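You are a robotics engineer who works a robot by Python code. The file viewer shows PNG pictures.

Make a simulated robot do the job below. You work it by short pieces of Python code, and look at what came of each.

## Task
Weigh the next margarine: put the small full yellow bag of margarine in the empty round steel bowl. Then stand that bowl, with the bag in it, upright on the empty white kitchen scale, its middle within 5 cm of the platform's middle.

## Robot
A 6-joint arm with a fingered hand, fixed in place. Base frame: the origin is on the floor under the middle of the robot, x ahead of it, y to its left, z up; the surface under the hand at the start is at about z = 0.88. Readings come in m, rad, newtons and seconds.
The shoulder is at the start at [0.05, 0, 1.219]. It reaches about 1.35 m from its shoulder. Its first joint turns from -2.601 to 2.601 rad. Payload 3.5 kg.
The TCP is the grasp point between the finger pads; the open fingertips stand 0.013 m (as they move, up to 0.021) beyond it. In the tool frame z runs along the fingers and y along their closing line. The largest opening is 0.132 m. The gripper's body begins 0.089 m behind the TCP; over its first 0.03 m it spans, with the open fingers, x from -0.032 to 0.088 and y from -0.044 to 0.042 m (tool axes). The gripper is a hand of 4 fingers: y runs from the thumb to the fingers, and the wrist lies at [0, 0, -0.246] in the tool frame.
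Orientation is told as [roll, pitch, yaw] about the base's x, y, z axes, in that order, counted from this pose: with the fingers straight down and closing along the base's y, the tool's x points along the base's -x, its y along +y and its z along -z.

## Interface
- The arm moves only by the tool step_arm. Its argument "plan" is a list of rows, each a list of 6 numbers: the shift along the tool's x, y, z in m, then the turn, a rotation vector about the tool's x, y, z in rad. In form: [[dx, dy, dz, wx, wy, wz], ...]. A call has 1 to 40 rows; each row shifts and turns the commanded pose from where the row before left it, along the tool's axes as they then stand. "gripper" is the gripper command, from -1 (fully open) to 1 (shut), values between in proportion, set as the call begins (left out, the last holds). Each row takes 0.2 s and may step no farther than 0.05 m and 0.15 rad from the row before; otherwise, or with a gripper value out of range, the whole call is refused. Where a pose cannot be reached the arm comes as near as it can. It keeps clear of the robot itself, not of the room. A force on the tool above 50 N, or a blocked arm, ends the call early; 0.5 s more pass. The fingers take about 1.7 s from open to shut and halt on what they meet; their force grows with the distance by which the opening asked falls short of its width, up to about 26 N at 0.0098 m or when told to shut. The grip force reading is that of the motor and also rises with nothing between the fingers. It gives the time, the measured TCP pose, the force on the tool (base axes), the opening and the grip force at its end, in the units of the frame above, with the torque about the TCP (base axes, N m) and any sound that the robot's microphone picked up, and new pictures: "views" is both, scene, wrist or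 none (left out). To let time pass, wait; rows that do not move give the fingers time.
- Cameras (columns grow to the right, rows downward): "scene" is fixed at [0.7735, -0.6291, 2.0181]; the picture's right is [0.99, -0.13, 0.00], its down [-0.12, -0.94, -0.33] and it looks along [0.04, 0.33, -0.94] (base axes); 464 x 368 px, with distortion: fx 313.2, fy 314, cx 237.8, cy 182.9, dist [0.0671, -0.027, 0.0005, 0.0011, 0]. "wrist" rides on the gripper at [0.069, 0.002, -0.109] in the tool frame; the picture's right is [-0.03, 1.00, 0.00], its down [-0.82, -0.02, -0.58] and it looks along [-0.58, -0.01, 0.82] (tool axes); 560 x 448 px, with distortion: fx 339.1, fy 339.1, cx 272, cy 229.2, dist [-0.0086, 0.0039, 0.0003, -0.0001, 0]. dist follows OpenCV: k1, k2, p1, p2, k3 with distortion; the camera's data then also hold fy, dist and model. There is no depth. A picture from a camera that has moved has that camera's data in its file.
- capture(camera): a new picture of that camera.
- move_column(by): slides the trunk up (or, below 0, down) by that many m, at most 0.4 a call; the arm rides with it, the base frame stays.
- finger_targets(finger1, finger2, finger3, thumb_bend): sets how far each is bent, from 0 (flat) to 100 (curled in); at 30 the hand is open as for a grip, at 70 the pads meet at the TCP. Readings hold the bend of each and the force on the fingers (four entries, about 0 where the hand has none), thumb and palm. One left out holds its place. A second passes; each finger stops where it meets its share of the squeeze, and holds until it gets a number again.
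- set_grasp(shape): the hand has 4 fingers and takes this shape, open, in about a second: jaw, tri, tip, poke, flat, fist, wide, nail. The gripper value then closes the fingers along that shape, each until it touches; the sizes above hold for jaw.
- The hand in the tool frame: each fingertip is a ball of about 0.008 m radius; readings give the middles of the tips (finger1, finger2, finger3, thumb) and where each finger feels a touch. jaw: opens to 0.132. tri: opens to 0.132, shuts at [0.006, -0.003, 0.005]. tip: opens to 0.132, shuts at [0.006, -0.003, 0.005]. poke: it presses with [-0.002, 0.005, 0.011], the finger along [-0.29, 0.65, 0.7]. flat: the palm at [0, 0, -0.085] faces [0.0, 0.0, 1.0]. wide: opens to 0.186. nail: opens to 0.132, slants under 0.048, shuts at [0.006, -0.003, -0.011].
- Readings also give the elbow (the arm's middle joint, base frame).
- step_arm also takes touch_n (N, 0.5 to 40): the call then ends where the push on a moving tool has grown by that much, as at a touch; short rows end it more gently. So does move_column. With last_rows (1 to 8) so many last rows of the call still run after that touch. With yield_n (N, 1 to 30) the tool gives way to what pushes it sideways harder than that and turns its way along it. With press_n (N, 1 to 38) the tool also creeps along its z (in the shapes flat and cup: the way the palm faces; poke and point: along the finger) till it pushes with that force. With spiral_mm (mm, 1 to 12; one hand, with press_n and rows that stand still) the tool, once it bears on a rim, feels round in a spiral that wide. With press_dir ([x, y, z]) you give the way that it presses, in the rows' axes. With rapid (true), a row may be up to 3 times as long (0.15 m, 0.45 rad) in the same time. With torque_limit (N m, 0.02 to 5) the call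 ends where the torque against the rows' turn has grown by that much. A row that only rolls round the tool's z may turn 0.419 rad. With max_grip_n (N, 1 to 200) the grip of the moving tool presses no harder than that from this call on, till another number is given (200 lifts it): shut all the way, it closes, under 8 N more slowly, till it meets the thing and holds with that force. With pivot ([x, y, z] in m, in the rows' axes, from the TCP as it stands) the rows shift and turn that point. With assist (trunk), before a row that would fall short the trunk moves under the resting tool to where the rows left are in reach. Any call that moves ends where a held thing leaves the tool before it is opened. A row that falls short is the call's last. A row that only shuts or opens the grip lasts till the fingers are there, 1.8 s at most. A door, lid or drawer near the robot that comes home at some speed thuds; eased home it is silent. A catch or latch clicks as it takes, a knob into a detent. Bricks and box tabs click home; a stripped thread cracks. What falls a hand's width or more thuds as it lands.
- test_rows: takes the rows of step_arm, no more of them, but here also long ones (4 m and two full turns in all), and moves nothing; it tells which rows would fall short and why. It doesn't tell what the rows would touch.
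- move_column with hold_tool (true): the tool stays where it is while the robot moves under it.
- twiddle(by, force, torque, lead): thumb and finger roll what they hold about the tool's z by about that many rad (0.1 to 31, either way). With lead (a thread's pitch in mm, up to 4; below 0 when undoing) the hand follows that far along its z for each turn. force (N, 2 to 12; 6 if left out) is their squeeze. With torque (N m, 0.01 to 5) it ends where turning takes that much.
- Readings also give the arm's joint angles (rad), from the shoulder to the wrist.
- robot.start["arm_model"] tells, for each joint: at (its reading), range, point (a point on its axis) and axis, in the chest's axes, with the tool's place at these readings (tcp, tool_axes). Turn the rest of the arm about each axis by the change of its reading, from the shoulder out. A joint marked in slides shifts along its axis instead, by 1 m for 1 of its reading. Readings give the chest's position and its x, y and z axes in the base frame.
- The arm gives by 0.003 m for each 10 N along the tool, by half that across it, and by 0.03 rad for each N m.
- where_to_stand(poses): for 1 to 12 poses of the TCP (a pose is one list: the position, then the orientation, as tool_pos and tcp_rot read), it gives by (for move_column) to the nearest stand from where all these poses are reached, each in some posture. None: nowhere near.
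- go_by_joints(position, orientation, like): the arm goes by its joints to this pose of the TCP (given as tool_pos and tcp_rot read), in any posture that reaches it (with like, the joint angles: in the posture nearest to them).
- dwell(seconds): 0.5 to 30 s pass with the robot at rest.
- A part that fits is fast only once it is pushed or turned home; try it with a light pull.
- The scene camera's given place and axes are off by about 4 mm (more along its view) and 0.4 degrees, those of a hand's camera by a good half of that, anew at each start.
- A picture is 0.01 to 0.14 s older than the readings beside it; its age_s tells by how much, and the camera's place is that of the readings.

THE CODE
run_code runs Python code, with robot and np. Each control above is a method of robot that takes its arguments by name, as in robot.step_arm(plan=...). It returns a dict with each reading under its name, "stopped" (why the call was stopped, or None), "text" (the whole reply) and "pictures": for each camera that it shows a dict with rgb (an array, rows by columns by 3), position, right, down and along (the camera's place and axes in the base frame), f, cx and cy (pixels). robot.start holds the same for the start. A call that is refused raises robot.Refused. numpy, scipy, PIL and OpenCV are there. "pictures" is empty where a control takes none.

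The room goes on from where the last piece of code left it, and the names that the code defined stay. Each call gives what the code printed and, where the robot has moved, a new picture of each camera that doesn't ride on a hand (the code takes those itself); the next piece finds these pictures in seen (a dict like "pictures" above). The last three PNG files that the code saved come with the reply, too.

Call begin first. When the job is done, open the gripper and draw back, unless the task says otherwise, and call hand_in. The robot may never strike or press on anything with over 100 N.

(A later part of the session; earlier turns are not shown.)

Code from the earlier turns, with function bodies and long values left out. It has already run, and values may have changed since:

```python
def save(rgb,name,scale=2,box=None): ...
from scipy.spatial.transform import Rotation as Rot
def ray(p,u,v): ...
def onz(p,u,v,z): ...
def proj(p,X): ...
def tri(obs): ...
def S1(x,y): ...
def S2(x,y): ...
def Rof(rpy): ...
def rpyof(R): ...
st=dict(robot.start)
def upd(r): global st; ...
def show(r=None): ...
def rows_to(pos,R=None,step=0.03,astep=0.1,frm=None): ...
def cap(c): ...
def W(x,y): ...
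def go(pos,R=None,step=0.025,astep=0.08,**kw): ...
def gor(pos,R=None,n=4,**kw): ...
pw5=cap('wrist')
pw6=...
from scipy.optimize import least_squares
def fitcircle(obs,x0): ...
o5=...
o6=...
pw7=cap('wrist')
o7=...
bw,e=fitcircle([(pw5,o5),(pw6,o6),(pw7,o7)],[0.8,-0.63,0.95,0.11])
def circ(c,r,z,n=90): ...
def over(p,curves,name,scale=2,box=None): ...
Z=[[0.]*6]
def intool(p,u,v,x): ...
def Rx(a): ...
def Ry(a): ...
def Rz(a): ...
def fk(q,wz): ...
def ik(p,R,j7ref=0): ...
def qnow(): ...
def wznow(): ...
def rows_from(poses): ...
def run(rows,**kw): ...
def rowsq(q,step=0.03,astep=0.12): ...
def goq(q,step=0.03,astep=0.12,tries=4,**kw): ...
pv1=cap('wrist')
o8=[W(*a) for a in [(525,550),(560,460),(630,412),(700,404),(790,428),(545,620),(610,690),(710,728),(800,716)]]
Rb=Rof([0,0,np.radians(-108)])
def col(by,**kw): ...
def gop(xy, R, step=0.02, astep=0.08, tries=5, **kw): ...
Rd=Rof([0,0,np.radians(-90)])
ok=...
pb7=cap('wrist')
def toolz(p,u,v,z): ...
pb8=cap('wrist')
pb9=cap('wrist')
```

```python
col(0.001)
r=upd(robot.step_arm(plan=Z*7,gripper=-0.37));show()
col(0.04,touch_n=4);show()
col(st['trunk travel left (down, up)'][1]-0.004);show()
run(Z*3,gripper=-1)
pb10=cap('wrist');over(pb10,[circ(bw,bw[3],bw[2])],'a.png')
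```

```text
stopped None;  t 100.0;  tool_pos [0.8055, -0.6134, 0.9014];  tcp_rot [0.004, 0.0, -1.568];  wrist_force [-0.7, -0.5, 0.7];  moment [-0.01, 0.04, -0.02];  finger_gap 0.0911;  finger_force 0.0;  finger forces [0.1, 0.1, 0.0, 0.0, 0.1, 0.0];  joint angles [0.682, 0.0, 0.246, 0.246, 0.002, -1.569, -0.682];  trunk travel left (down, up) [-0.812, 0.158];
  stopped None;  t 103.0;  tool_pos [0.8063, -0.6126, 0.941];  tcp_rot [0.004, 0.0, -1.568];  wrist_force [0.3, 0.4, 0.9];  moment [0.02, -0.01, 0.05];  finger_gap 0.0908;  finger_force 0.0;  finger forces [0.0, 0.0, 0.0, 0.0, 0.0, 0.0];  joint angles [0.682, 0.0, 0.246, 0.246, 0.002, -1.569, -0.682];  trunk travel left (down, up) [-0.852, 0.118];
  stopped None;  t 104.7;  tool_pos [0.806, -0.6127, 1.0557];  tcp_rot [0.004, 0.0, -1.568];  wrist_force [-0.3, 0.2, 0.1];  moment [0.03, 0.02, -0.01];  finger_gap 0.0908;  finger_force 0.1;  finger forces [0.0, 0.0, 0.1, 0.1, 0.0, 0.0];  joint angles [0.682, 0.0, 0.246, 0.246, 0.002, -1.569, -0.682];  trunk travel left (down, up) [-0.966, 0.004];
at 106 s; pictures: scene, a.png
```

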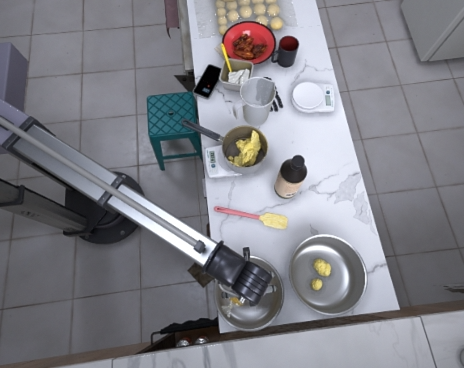

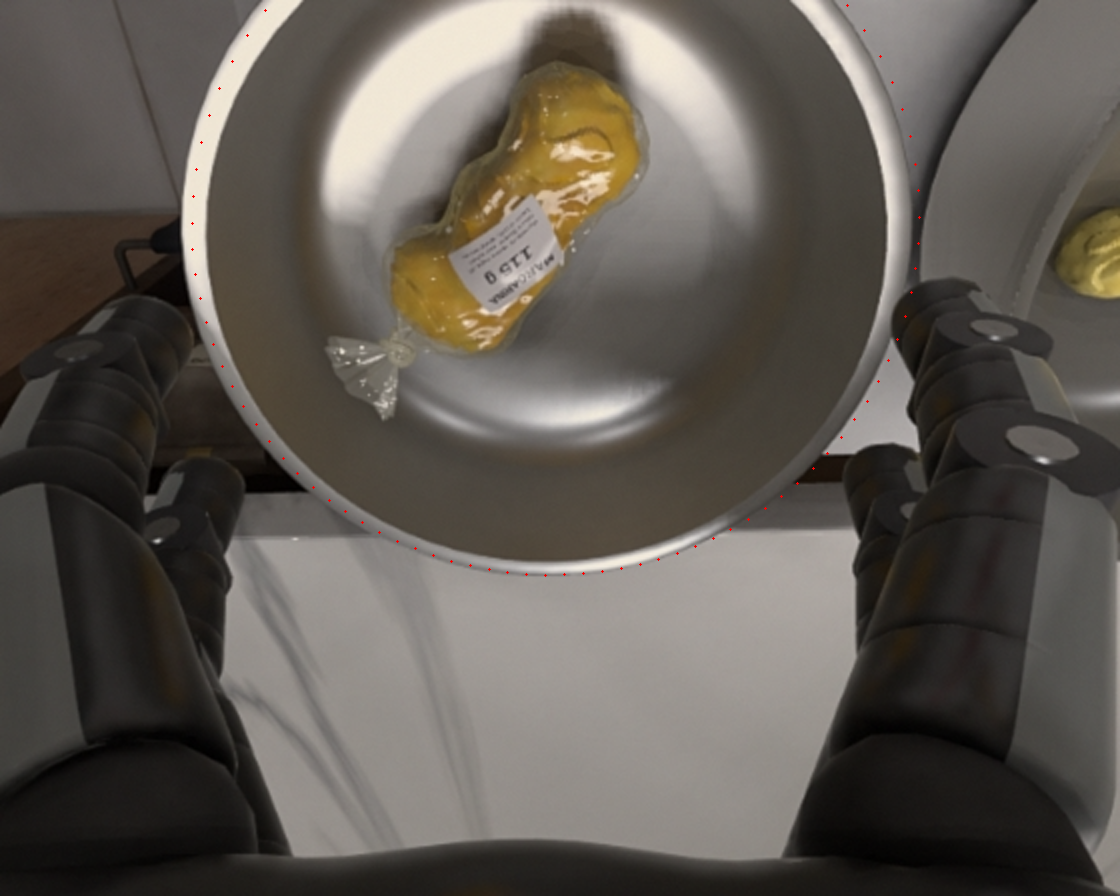

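```python
o10=[W(*a) for a in [(183,210),(200,100),(255,0),(205,345),(290,475),(420,556),(550,577),(690,551),(800,478),(885,350),(911,220),(890,105),(835,0)]]
print(fitcircle([(pb10,o10),(pv1,o8),(pw5,o5),(pw6,o6),(pw7,o7)],bw))
def fitxy(p,pts,z):
    X=np.array([onz(p,*uv,z) for uv in pts])
    s=least_squares(lambda x:np.hypot(X[:,0]-x[0],X[:,1]-x[1])-x[2],[X[:,0].mean(),X[:,1].mean(),0.11]);return s.x,np.abs(s.fun).max()
for z in [0.96,0.963,0.966]: print(z,fitxy(pb10,o10,z),fitxy(pw7,o7,z),fitxy(pw6,o6,z),fitxy(pw5,o5,z),fitxy(pv1,o8,z))
print('bag end',onz(pb10,*W(390,280),0.90),onz(pb10,*W(325,342),0.91))
def grasp(c,phi,th=42,rho=0.101):
    phi=np.radians(phi);th=np.radians(th)
    u=np.array([np.cos(phi),np.sin(phi),0]);t=np.array([-u[1],u[0],0])
    z=-u*np.sin(th)-np.array([0,0,1.])*np.cos(th)
    return np.array(c[:2])+rho*u[:2],np.c_[t,np.cross(z,t),z]
def box(x,y,z,n=6): return np.array([[a,b,c] for a in np.linspace(*x,n) for b in np.linspace(*y,n) for c in np.linspace(*z,n)])
hand=np.r_[box((-.03,.03),(-.02,.02),(-.01,.013)),box((-.03,.03),(-.052,.052),(-.09,-.02)),box((-.04,.09),(-.046,.046),(-.14,-.089)),box((-.05,.05),(-.05,.05),(-.2,-.14)),box((-.065,.065),(-.065,.065),(-.3,-.19))]
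obst={'bottle':(1.0,-0.278,0.043,1.10),'cap':(1.0,-0.278,0.024,1.152),'jug':(0.933,0.049,0.067,1.05),'spout':(0.98,0.095,0.02,1.05),'pot':(0.865,-0.144,0.084,1.01),'big':(1.061,-0.604,0.124,0.985),'mug':(1.114,0.314,0.045,0.99)}
def dist(P):
    out={}
    for k,(x,y,r,h) in obst.items():
        dr=np.hypot(P[:,0]-x,P[:,1]-y)-r;dz=P[:,2]-h
        out[k]=np.where((dr<0)&(dz<0),np.maximum(dr,dz),np.hypot(np.maximum(dr,0),np.maximum(dz,0))).min()
    k=min(out,key=out.get);return k,round(out[k],3)
def check(c,phi,zb):
    xy,R=grasp(c,phi);p=np.r_[xy,zb+0.046]
    q,wz=ik(p,R)
    B=np.r_[circ(c,0.112,zb+0.083),circ(c,0.1,zb+0.04),circ(c,0.092,zb)]
    return q.round(2),round(wz,3),dist(hand@R.T+p),dist(B)
way=[(0.806,-0.633,180),(1.0,-0.58,180),(1.21,-0.48,182),(1.27,-0.33,192),(1.27,-0.17,205),(1.22,-0.01,222),(1.158,0.093,235)]
for a,b in zip(way[:-1],way[1:]):
    for s in [0,0.33,0.66]:
        v=np.array(a)*(1-s)+np.array(b)*s;print(v,check(v[:2],v[2],1.07))
for zb in [1.07,1.0,0.95,0.91]: print(check(way[-1][:2],235,zb))
```

```text
(array([ 0.8078, -0.6329,  0.9644,  0.1108]), np.float64(0.005287128347791242))
0.96 (array([ 0.8066, -0.6356,  0.1138]), np.float64(0.0013230681456976312)) (array([ 0.8094, -0.6336,  0.1134]), np.float64(0.0011224777762078308)) (array([ 0.8119, -0.6376,  0.1132]), np.float64(0.0024201076915477404)) (array([ 0.8122, -0.6349,  0.1128]), np.float64(0.0027263074765866147)) (array([ 0.8094, -0.6359,  0.1122]), np.float64(0.0019718356929403213))
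0.963 (array([ 0.8066, -0.6342,  0.1122]), np.float64(0.0013036872645563607)) (array([ 0.8085, -0.6327,  0.1117]), np.float64(0.0011057825192447301)) (array([ 0.8098, -0.6356,  0.1116]), np.float64(0.002384324925137002)) (array([ 0.8089, -0.6319,  0.1111]), np.float64(0.002685937671722316)) (array([ 0.8084, -0.6342,  0.1113]), np.float64(0.0019556110432136092))
0.966 (array([ 0.8066, -0.6329,  0.1105]), np.float64(0.0012843063835293878)) (array([ 0.8076, -0.6318,  0.11  ]), np.float64(0.001089087262062402)) (array([ 0.8076, -0.6336,  0.1099]), np.float64(0.002348542159176459)) (array([ 0.8055, -0.6289,  0.1094]), np.float64(0.002645567867263096)) (array([ 0.8074, -0.6326,  0.1104]), np.float64(0.001939386393742068))
bag end [ 0.7437 -0.6406  0.9   ] [ 0.7154 -0.6623  0.91  ]
[  0.806  -0.633 180.   ] (array([-0.91,  0.8 ,  0.62, -1.15,  2.09]), np.float64(1.299), ('big', np.float64(0.248)), ('big', np.float64(0.094)))
[  0.87    -0.6155 180.    ] (array([-0.84,  0.83,  0.59, -1.11,  2.16]), np.float64(1.299), ('big', np.float64(0.198)), ('big', np.float64(0.085)))
[  0.934  -0.598 180.   ] (array([-0.77,  0.86,  0.56, -1.07,  2.23]), np.float64(1.299), ('big', np.float64(0.154)), ('big', np.float64(0.085)))
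[  1.    -0.58 180.  ] (array([-0.7 ,  0.9 ,  0.53, -1.04,  2.29]), np.float64(1.299), ('big', np.float64(0.117)), ('big', np.float64(0.085)))
[  1.0693  -0.547  180.66  ] (array([-0.63,  0.93,  0.49, -1.01,  2.35]), np.float64(1.299), ('big', np.float64(0.108)), ('big', np.float64(0.085)))
[  1.1386  -0.514  181.32  ] (array([-0.56,  0.97,  0.46, -0.98,  2.41]), np.float64(1.299), ('big', np.float64(0.108)), ('big', np.float64(0.085)))
[  1.21  -0.48 182.  ] (array([-0.5 ,  1.02,  0.43, -0.96,  2.47]), np.float64(1.299), ('big', np.float64(0.108)), ('big', np.float64(0.085)))
[  1.2298  -0.4305 185.3   ] (array([-0.46,  1.02,  0.44, -0.97,  2.45]), np.float64(1.299), ('bottle', np.float64(0.105)), ('big', np.float64(0.089)))
[  1.2496  -0.381  188.6   ] (array([-0.42,  1.03,  0.45, -0.97,  2.43]), np.float64(1.299), ('cap', np.float64(0.074)), ('big', np.float64(0.114)))
[  1.27  -0.33 192.  ] (array([-0.38,  1.03,  0.47, -0.98,  2.41]), np.float64(1.299), ('cap', np.float64(0.051)), ('bottle', np.float64(0.131)))
[  1.27    -0.2772 196.29  ] (array([-0.35,  1.03,  0.49, -1.  ,  2.36]), np.float64(1.299), ('cap', np.float64(0.037)), ('bottle', np.float64(0.127)))
[  1.27    -0.2244 200.58  ] (array([-0.32,  1.02,  0.51, -1.02,  2.32]), np.float64(1.299), ('cap', np.float64(0.038)), ('bottle', np.float64(0.131)))
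[  1.27  -0.17 205.  ] (array([-0.28,  1.02,  0.53, -1.04,  2.28]), np.float64(1.299), ('cap', np.float64(0.049)), ('bottle', np.float64(0.146)))
[  1.2535  -0.1172 210.61  ] (array([-0.25,  1.01,  0.57, -1.08,  2.21]), np.float64(1.299), ('cap', np.float64(0.056)), ('bottle', np.float64(0.155)))
[  1.237   -0.0644 216.22  ] (array([-0.22,  1.  ,  0.6 , -1.12,  2.14]), np.float64(1.299), ('cap', np.float64(0.064)), ('jug', np.float64(0.167)))
[  1.22  -0.01 222.  ] (array([-0.19,  0.99,  0.62, -1.16,  2.08]), np.float64(1.299), ('cap', np.float64(0.076)), ('jug', np.float64(0.136)))
[  1.1995   0.024  226.29  ] (array([-0.17,  0.98,  0.64, -1.19,  2.03]), np.float64(1.299), ('cap', np.float64(0.083)), ('jug', np.float64(0.111)))
[  1.1791   0.058  230.58  ] (array([-0.15,  0.97,  0.66, -1.22,  1.99]), np.float64(1.299), ('cap', np.float64(0.096)), ('jug', np.float64(0.09)))
(array([-0.13,  0.96,  0.67, -1.26,  1.94]), np.float64(1.299), ('jug', np.float64(0.078)), ('spout', np.float64(0.069)))
(array([-0.13,  0.96,  0.67, -1.26,  1.94]), np.float64(1.229), ('jug', np.float64(0.062)), ('spout', np.float64(0.057)))
(array([-0.13,  0.96,  0.67, -1.26,  1.94]), np.float64(1.179), ('cap', np.float64(0.034)), ('spout', np.float64(0.046)))
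(array([-0.13,  0.96,  0.67, -1.26,  1.94]), np.float64(1.139), ('cap', np.float64(0.024)), ('spout', np.float64(0.046)))
at 106 s; pictures: none, as the robot has not moved
```

```python
for ph in [225,228,231,235]: print(ph,check((1.158,0.093),ph,0.91))
cb=np.array([0.8075,-0.633]);PH=165
xy,Rg=grasp(cb,PH,rho=0.106)
qg,_=ik(np.r_[xy,1.1],Rg);print(qg)
ok=goq([-0.75,0.85,0,-1.571,qg[4]],gripper=0.15)
if ok: ok=goq(qg)
if ok: ok=gop(xy,Rg)
show();print(xy,rpyof(Rg))
pg1=cap('wrist');over(pg1,[circ(cb,0.1108,0.9645)],'a.png')
```

```text
225 (array([-0.1 ,  0.92,  0.61, -1.14,  2.11]), np.float64(1.139), ('jug', np.float64(0.012)), ('spout', np.float64(0.046)))
228 (array([-0.11,  0.94,  0.63, -1.17,  2.06]), np.float64(1.139), ('jug', np.float64(0.023)), ('spout', np.float64(0.046)))
231 (array([-0.12,  0.95,  0.65, -1.21,  2.01]), np.float64(1.139), ('bottle', np.float64(0.033)), ('spout', np.float64(0.046)))
235 (array([-0.13,  0.96,  0.67, -1.26,  1.94]), np.float64(1.139), ('cap', np.float64(0.024)), ('spout', np.float64(0.046)))
[-0.8486  0.7501  0.4625 -0.9798  2.4117]
  stopped None;  t 114.3;  tool_pos [0.7053, -0.6052, 1.1177];  tcp_rot [-0.733, 0.004, 1.314];  wrist_force [-0.5, 0.6, -0.6];  moment [0.01, -0.04, 0.0];  finger_gap 0.0557;  finger_force 0.1;  finger forces [0.0, 0.0, 0.0, 0.0, 0.0, 0.1];  joint angles [0.848, 0.0, 0.134, 0.134, 0.464, -0.981, 2.403];  trunk travel left (down, up) [-0.966, 0.004];
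[ 0.7051 -0.6056] [-0.733  0.     1.309]
at 114 s; pictures: scene, a.png
```

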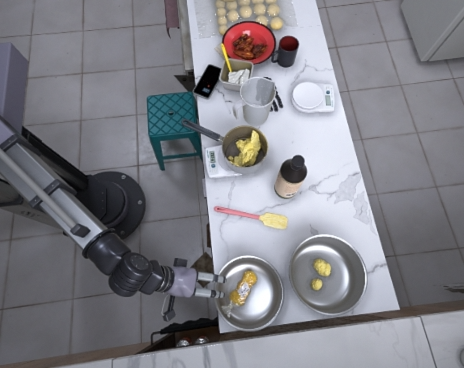

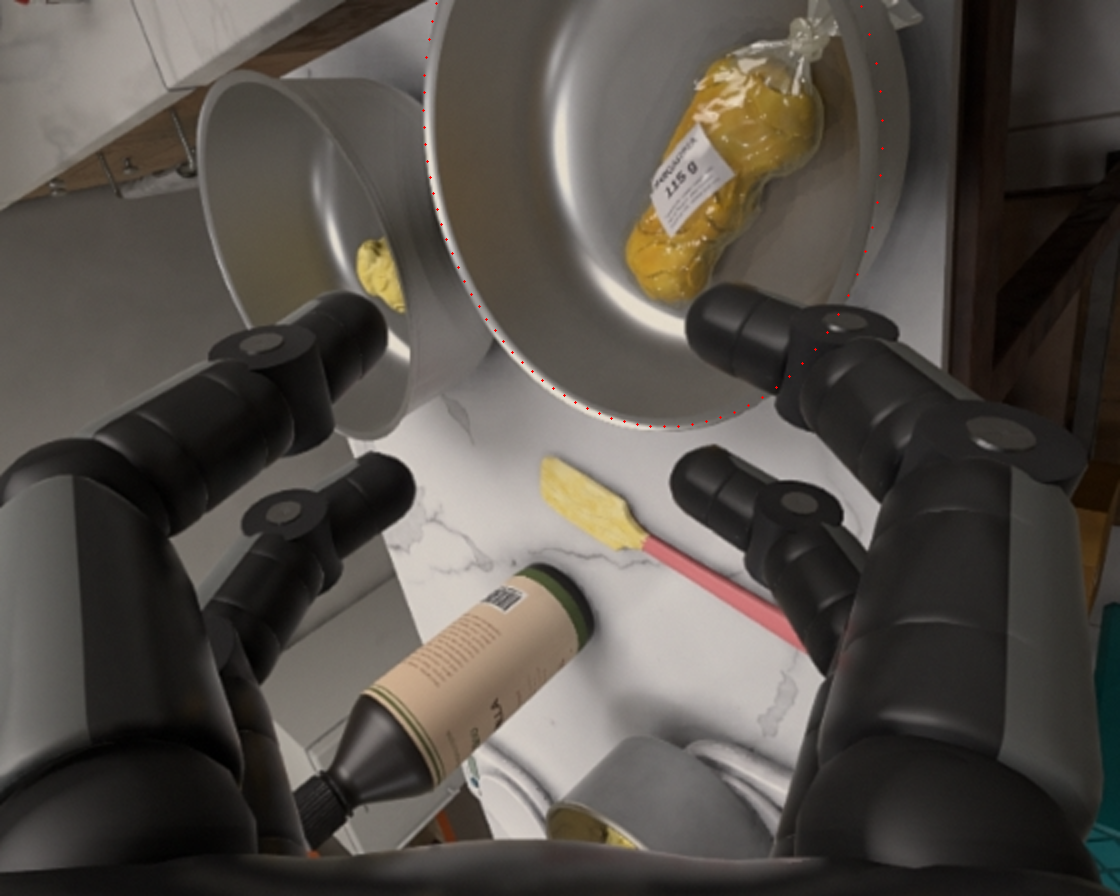

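```python
col(1.02-st['tool_pos'][2]);col(0.985-st['tool_pos'][2],touch_n=3);show()
pg2=cap('wrist')
tips=np.array(st['fingertips'])@Rof(st['tcp_rot']).T+st['tool_pos']
print(np.c_[np.hypot(*(tips[:,:2]-cb).T),tips[:,2]])
over(pg2,[circ(cb,0.1108,0.9645,200),circ(cb,0.104,0.9645,200)],'a.png')
```

```text
stopped None;  t 118.5;  tool_pos [0.7044, -0.6046, 0.985];  tcp_rot [-0.733, 0.004, 1.316];  wrist_force [0.7, 0.4, -0.4];  moment [0.01, 0.01, -0.01];  finger_gap 0.0557;  finger_force 0.1;  finger forces [0.1, 0.0, 0.1, 0.0, 0.0, 0.0];  joint angles [0.848, 0.0, 0.134, 0.134, 0.463, -0.983, 2.405];  trunk travel left (down, up) [-0.833, 0.137];
[[0.1313 0.9564]
 [0.1318 0.9566]
 [0.0799 1.0041]
 [0.0791 1.0055]]
at 119 s; pictures: scene, a.png
```

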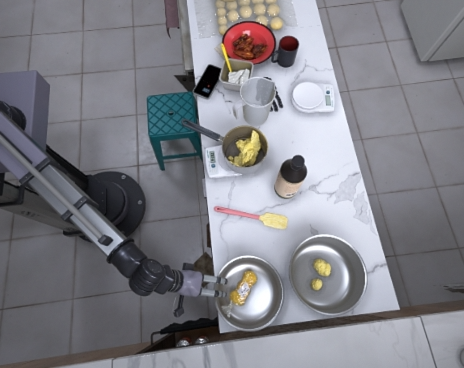

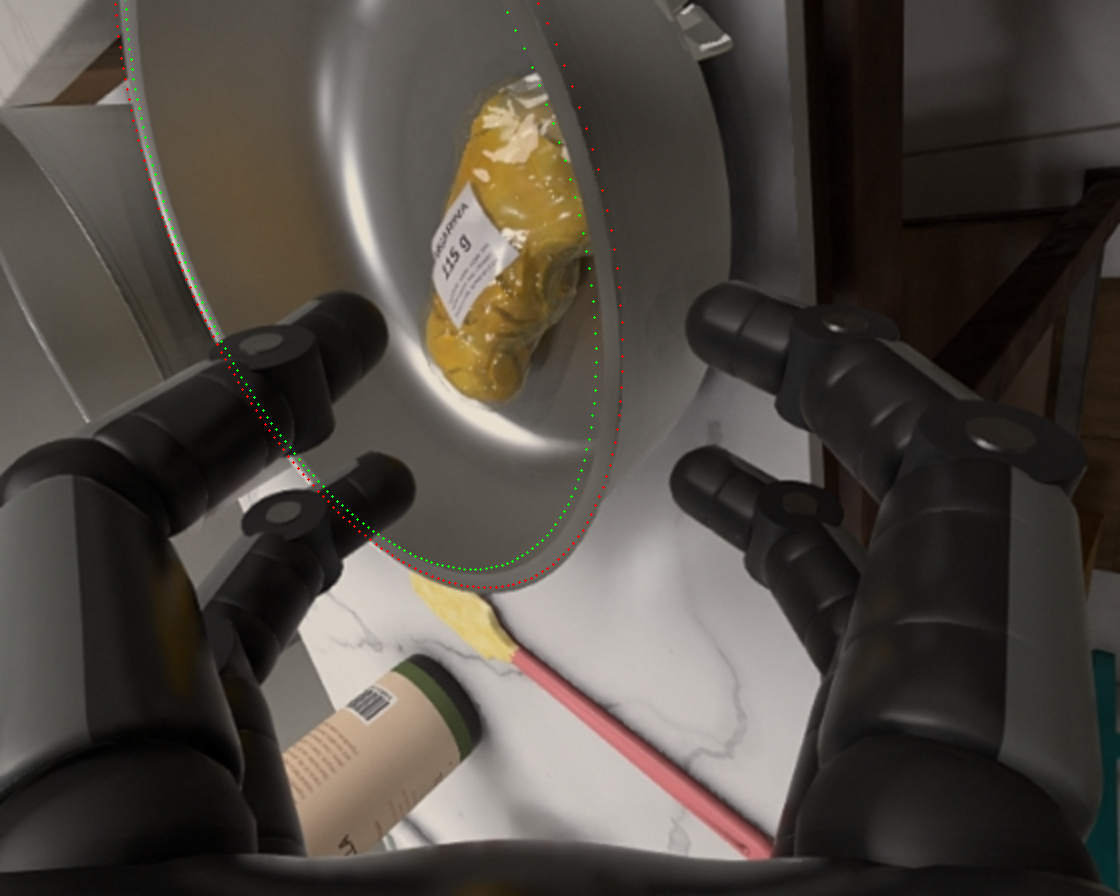

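```python
col(0.924-st['tool_pos'][2],touch_n=3);show()
if not st['stopped']:
    xy,Rg=grasp(cb,PH,rho=0.1015)
    gop(xy,Rg,step=0.003);show()
pg3=cap('wrist')
tips=np.array(st['fingertips'])@Rof(st['tcp_rot']).T+st['tool_pos']
print(np.c_[np.hypot(*(tips[:,:2]-cb).T),tips[:,2]])
over(pg3,[circ(cb,0.1108,0.9645,200),circ(cb,0.104,0.9645,200),circ(cb,0.0995,0.921,200)],'a.png')
```

```text
stopped None;  t 122.8;  tool_pos [0.7047, -0.604, 0.9242];  tcp_rot [-0.733, 0.004, 1.316];  wrist_force [0.8, -0.4, -0.5];  moment [0.03, 0.0, 0.01];  finger_gap 0.0557;  finger_force 0.0;  finger forces [0.1, 0.0, 0.0, 0.0, 0.0, 0.1];  joint angles [0.848, 0.0, 0.134, 0.134, 0.463, -0.983, 2.405];  trunk travel left (down, up) [-0.772, 0.198];
  stopped None;  t 123.7;  tool_pos [0.711, -0.6074, 0.9245];  tcp_rot [-0.73, -0.005, 1.307];  wrist_force [-0.4, 0.6, 0.7];  moment [0.0, -0.03, -0.03];  finger_gap 0.0557;  finger_force 0.1;  finger forces [0.1, 0.0, 0.1, 0.0, 0.1, 0.1];  joint angles [0.845, 0.0, 0.138, 0.138, 0.461, -0.983, 2.421];  trunk travel left (down, up) [-0.772, 0.198];
[[0.1246 0.8958]
 [0.1246 0.8963]
 [0.0725 0.9437]
 [0.0726 0.9448]]
at 124 s; pictures: scene, a.png
```

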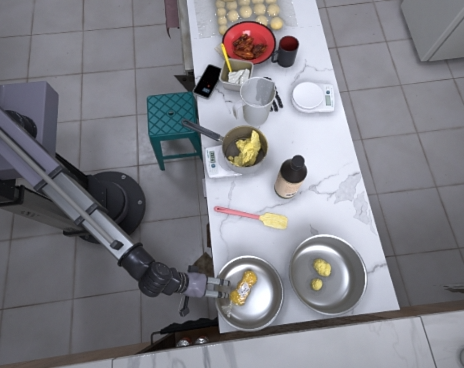

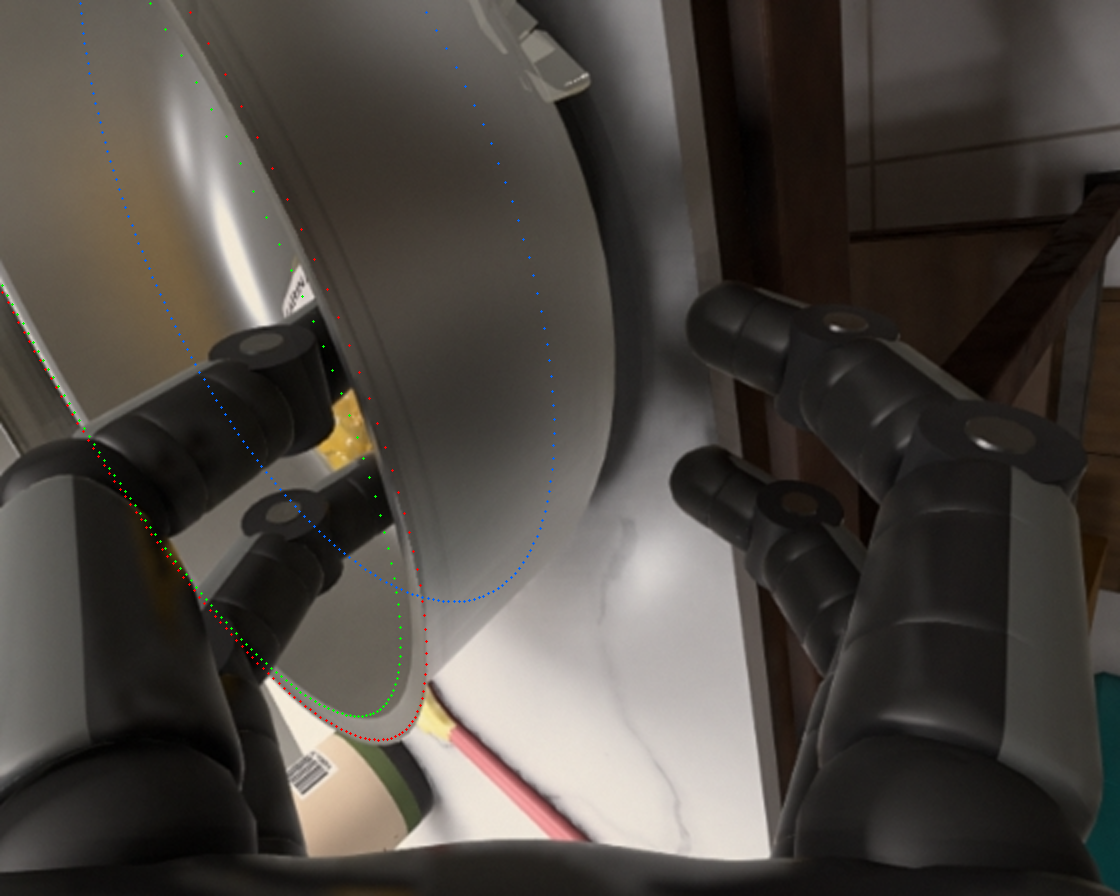

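```python
r=upd(robot.step_arm(plan=Z*12,gripper=1,max_grip_n=6));print(r['text'])
r=upd(robot.step_arm(plan=Z*6,gripper=1,max_grip_n=200));print(r['text'])
pg4=cap('wrist')
over(pg4,[circ(cb,0.1108,0.9645,200),circ(cb,0.104,0.9645,200)],'a.png')
```

```text
t: 128.3
tool_pos: [0.7102, -0.6086, 0.9222]
tcp_rot: [-0.721, -0.004, 1.307]
wrist_force: [-0.6, 0.2, -0.4]
mean force: [-0.48, 0.03, 0.11]
moment: [0.08, 0.3, 0.01]
finger_gap: 0.0093
finger_force: 5.7
shape: jaw
bend: [69.0, 67.0, 70.0, 67.0]
finger forces: [4.2, 6.3, 5.4, 0.0, 4.2, 0.1]
fingertips: [[0.0179, 0.0108, 0.0028], [-0.0178, 0.0126, 0.0043], [-0.018, -0.0073, 0.0046], [0.0178, -0.0119, 0.0041]]
touch: [[0.0152, 0.0085, 0.0119], [-0.015, 0.0108, 0.0127], [-0.0196, -0.0027, 0.0019], [0.0197, -0.0207, -0.0213]]
joint angles: [0.845, 0.0, 0.14, 0.14, 0.452, -0.988, 2.426]
elbow: [0.4864, -0.492, 1.1077]
joints allow a turn about the tool's z of: [0.524, -5.411]
trunk travel left (down, up): [-0.772, 0.198]
chest position: [0.0001, -0.0005, 1.1085]
chest axes: [[1.0, 0.0, 0.0], [0.0, 1.0, 0.0], [0.0, 0.0, 1.0]]
t: 129.8
tool_pos: [0.7113, -0.6091, 0.9244]
tcp_rot: [-0.725, 0.002, 1.308]
wrist_force: [0.3, 0.0, 0.0]
mean force: [-0.18, 0.07, 0.16]
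moment: [0.05, 0.34, -0.02]
finger_gap: 0.0076
finger_force: 25.9
shape: jaw
bend: [72.0, 70.0, 72.0, 68.0]
finger forces: [18.7, 21.3, 20.0, 0.1, 18.5, 0.0]
fingertips: [[0.0178, 0.0053, 0.0016], [-0.0181, 0.01, 0.0047], [-0.0175, -0.0049, 0.0037], [0.018, -0.0091, 0.0026]]
touch: [[0.0146, 0.003, 0.0092], [-0.0166, 0.0074, 0.0096], [-0.02, -0.0008, 0.0022], [0.0185, -0.005, 0.0015]]
joint angles: [0.843, 0.0, 0.138, 0.138, 0.45, -0.981, 2.423]
elbow: [0.4874, -0.4909, 1.1083]
joints allow a turn about the tool's z of: [0.524, -5.411]
trunk travel left (down, up): [-0.772, 0.198]
chest position: [0.0004, -0.0007, 1.1085]
chest axes: [[1.0, 0.0, -0.0003], [0.0, 1.0, 0.0002], [0.0003, -0.0002, 1.0]]
at 130 s; pictures: scene, a.png
```

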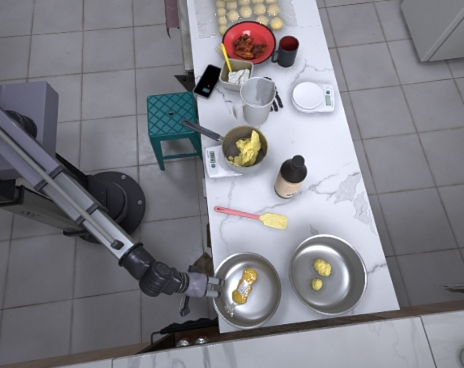

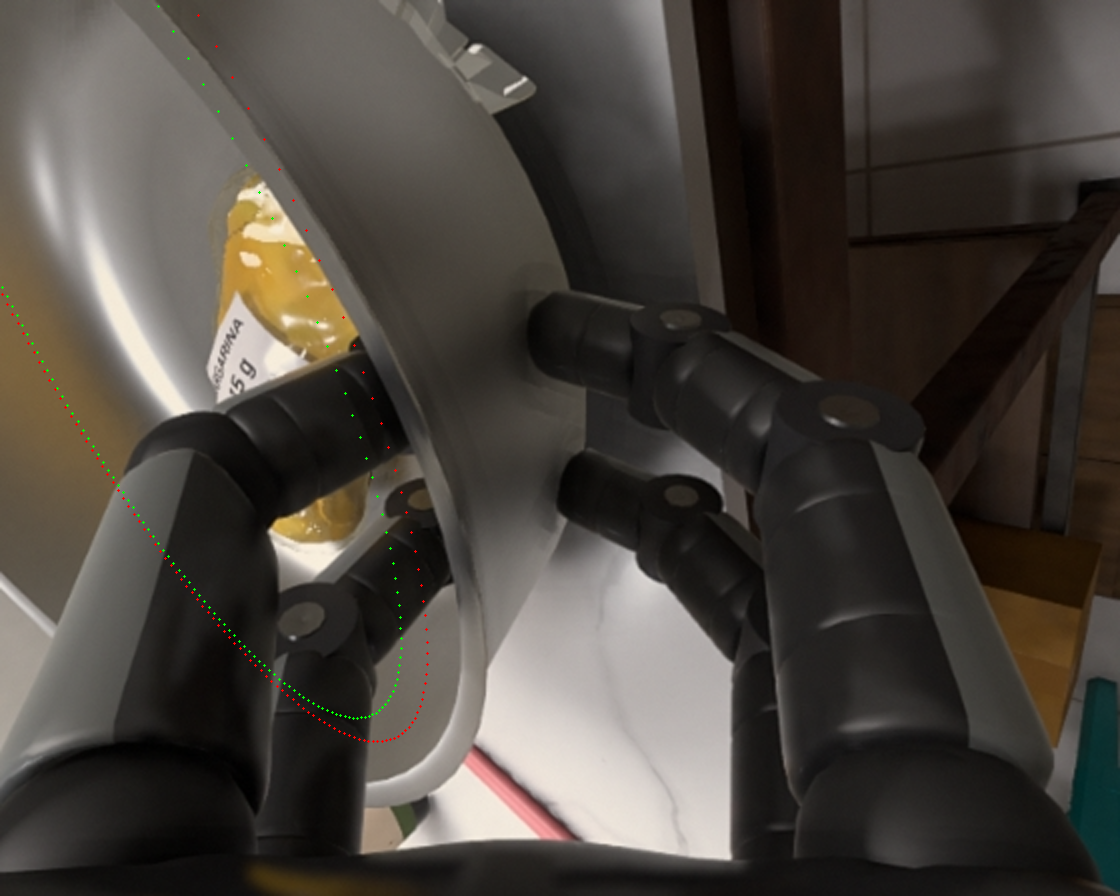

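```python
psg=seen['scene'];save(psg['rgb'],'b.png',8,(190,230,310,345));save(pg4['rgb'],'a.png',2)
```

```text
at 130 s; pictures: b.png, a.png
```

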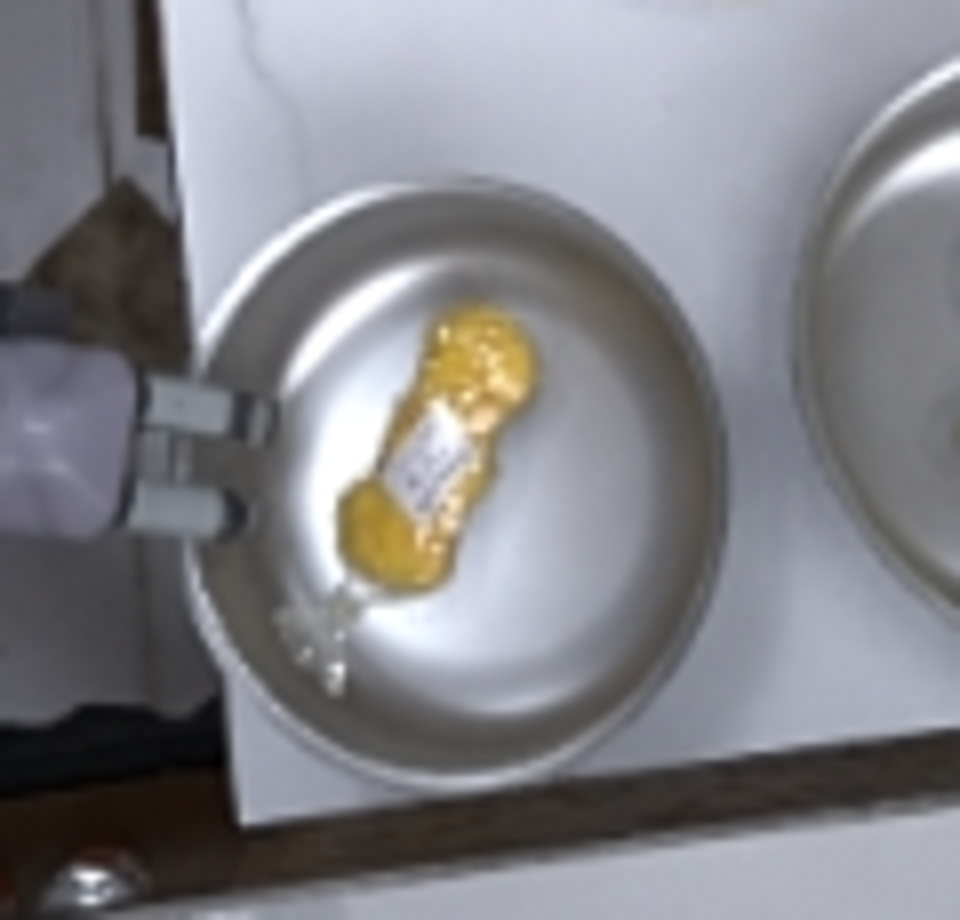

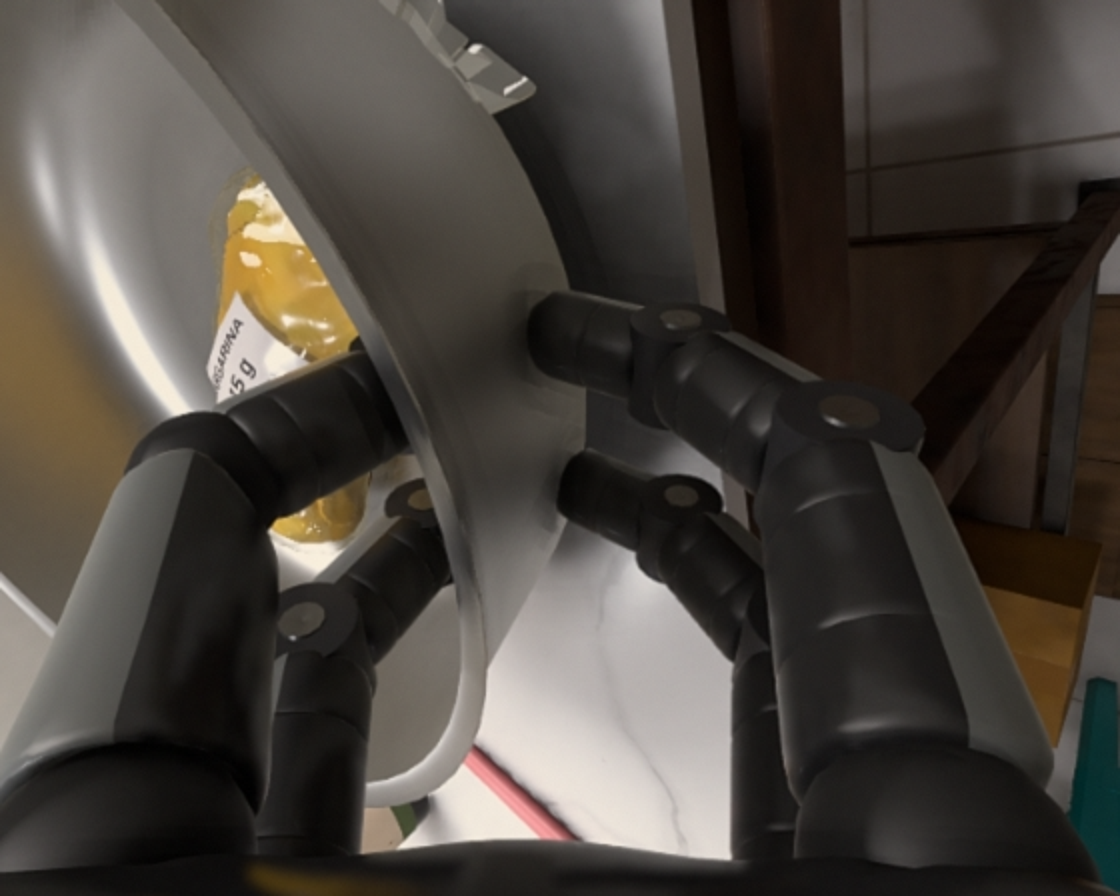

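```python
def rimpts(x,r,n=1440):
    Rr=Rot.from_rotvec([x[3],x[4],0]).as_matrix();t=np.linspace(0,2*np.pi,n)
    return np.c_[r*np.cos(t),r*np.sin(t),0*t]@Rr.T+x[:3]
def fitrim(obs,x0):
    def res(x):
        out=[]
        for p,pts,r,wt in obs:
            P=rimpts(x,r);P=P[(P-p['position'])@p['along']>0.02]
            uv=proj(p,P)
            for q in pts:
                d=np.linalg.norm(uv-q,axis=1);i=int(np.clip(d.argmin(),1,len(d)-2))
                t=uv[i+1]-uv[i-1];t/=np.linalg.norm(t);v=q-uv[i];out.append(wt*(t[0]*v[1]-t[1]*v[0]))
        return np.array(out)
    s=least_squares(res,x0,diff_step=None,x_scale=[.01,.01,.01,.1,.1]);return s.x,np.abs(s.fun).max()
def tilt(x):
    n=Rot.from_rotvec([x[3],x[4],0]).as_matrix()[:,2];return n,np.degrees(np.arccos(n[2])),np.degrees(np.arctan2(n[1],n[0]))
g4=[np.array(W(*a)) for a in [(135,0),(205,100),(280,198),(350,300),(400,390),(445,500),(472,620),(470,710),(440,770),(380,795),(30,610),(5,585)]]
x,e=fitrim([(pg4,g4,0.1075,1)],np.r_[cb,0.975,0,-0.1]);print(x,e,tilt(x))
g3=[np.array(W(*a)) for a in [(195,0),(255,130),(322,280),(380,430),(416,570),(420,660),(405,715),(375,730),(300,700),(45,350),(5,280)]]
x3,e=fitrim([(pg3,g3,0.1075,1)],np.r_[cb,0.965,0,0]);print(x3,e,tilt(x3))
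over(pg4,[rimpts(x,0.1075,200)],'a.png');over(psg,[rimpts(x,0.1075,100)],'b.png',8,(190,230,310,345))
xg=x
```

```text
[ 0.7957 -0.6211  0.9889 -0.0765 -0.2449] 3.003383825917994 (array([-0.2422,  0.0756,  0.9673]), np.float64(14.697434572967188), np.float64(162.65744689308625))
[ 0.8026 -0.6357  0.9642  0.0084  0.0102] 1.65973512122463 (array([ 0.0102, -0.0084,  0.9999]), np.float64(0.756996994229374), np.float64(-39.48364002946567))
at 130 s; pictures: a.png, b.png
```

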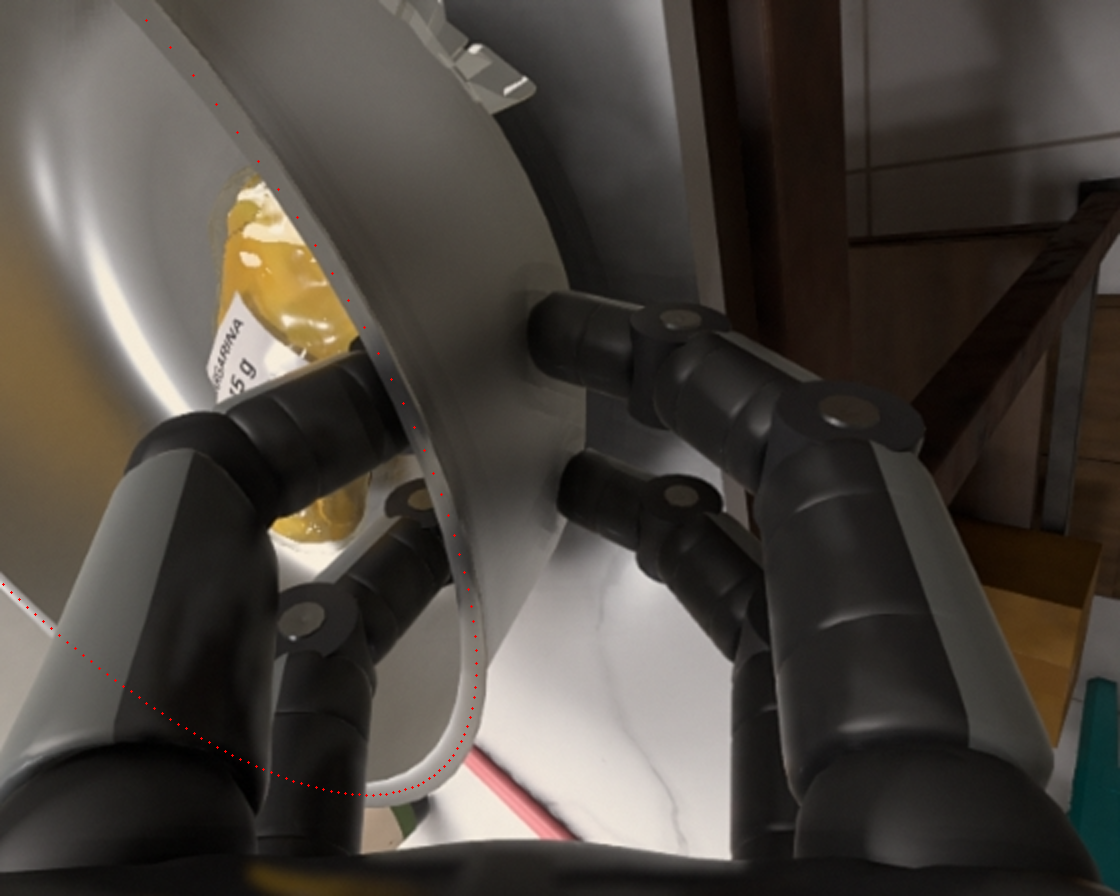

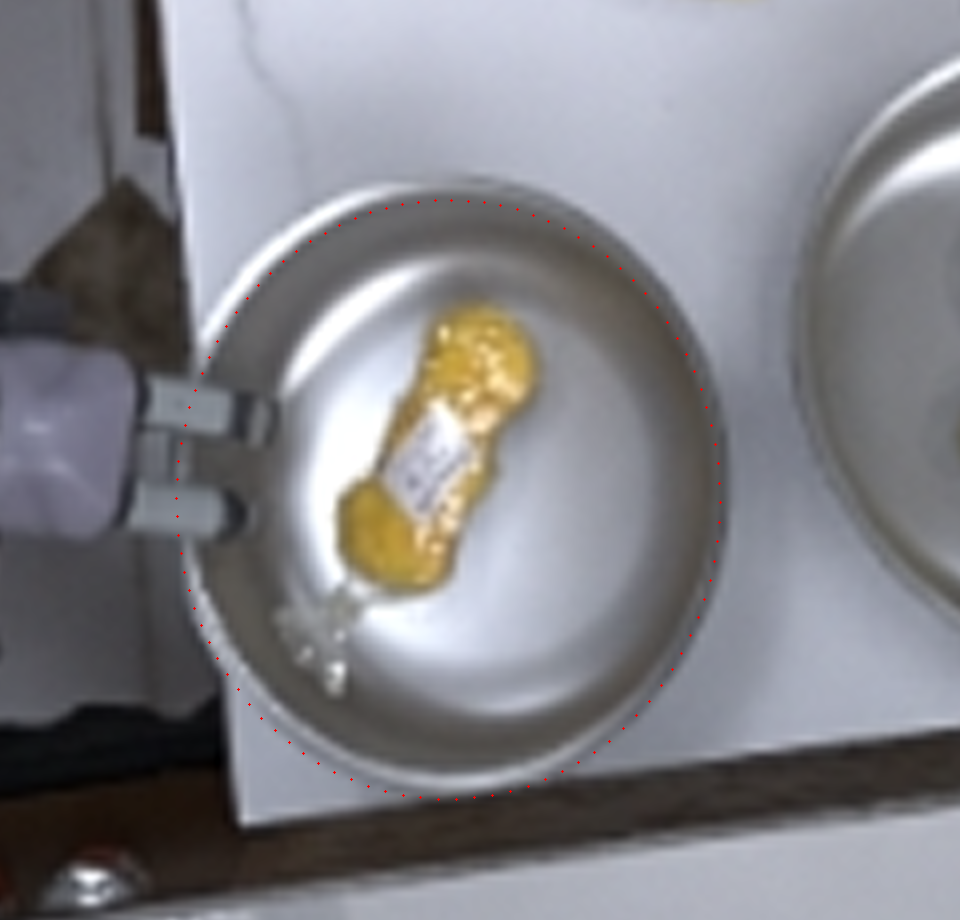

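```python
col(0.03,touch_n=12);r=upd(robot.dwell(seconds=1.5));print(r['text'])
pg5=cap('wrist')
def intoolrim(x):
    Rt=Rof(st['tcp_rot']);n=tilt(x)[0]
    return Rt.T@(x[:3]-st['tool_pos']),Rt.T@n
xg2=xg.copy();xg2[2]+=0.03
over(pg5,[rimpts(xg2,0.1075,200)],'a.png')
```

```text
!! touch: [[0.0153, 0.0015, 0.0101], [-0.0169, 0.0075, 0.0098], [-0.0202, -0.0016, 0.0019], [0.019, -0.0054, 0.0016]]
t: 133.7
tool_pos: [0.7112, -0.6077, 0.9529]
tcp_rot: [-0.738, 0.0, 1.306]
wrist_force: [0.9, -0.1, -3.0]
mean force: [0.13, 0.15, -3.63]
moment: [0.06, 0.36, 0.02]
finger_gap: 0.0075
finger_force: 26.1
shape: jaw
bend: [72.0, 70.0, 72.0, 68.0]
finger forces: [18.8, 21.5, 20.6, 0.1, 18.5, 0.0]
fingertips: [[0.0178, 0.0053, 0.0016], [-0.0181, 0.01, 0.0047], [-0.0175, -0.0049, 0.0037], [0.018, -0.0091, 0.0026]]
touch: [[0.0142, 0.0014, 0.0092], [-0.0157, 0.0071, 0.0102], [-0.0197, -0.0016, 0.0022], [0.0185, -0.0054, 0.0024]]
joint angles: [0.846, 0.0, 0.138, 0.138, 0.461, -0.974, 2.416]
elbow: [0.4831, -0.49, 1.1342]
trunk travel left (down, up): [-0.802, 0.168]
chest position: [0.0005, 0.0001, 1.1359]
chest axes: [[1.0, 0.0, -0.0003], [0.0, 1.0, 0.0002], [0.0003, -0.0002, 1.0]]
at 134 s; pictures: scene, a.png
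```

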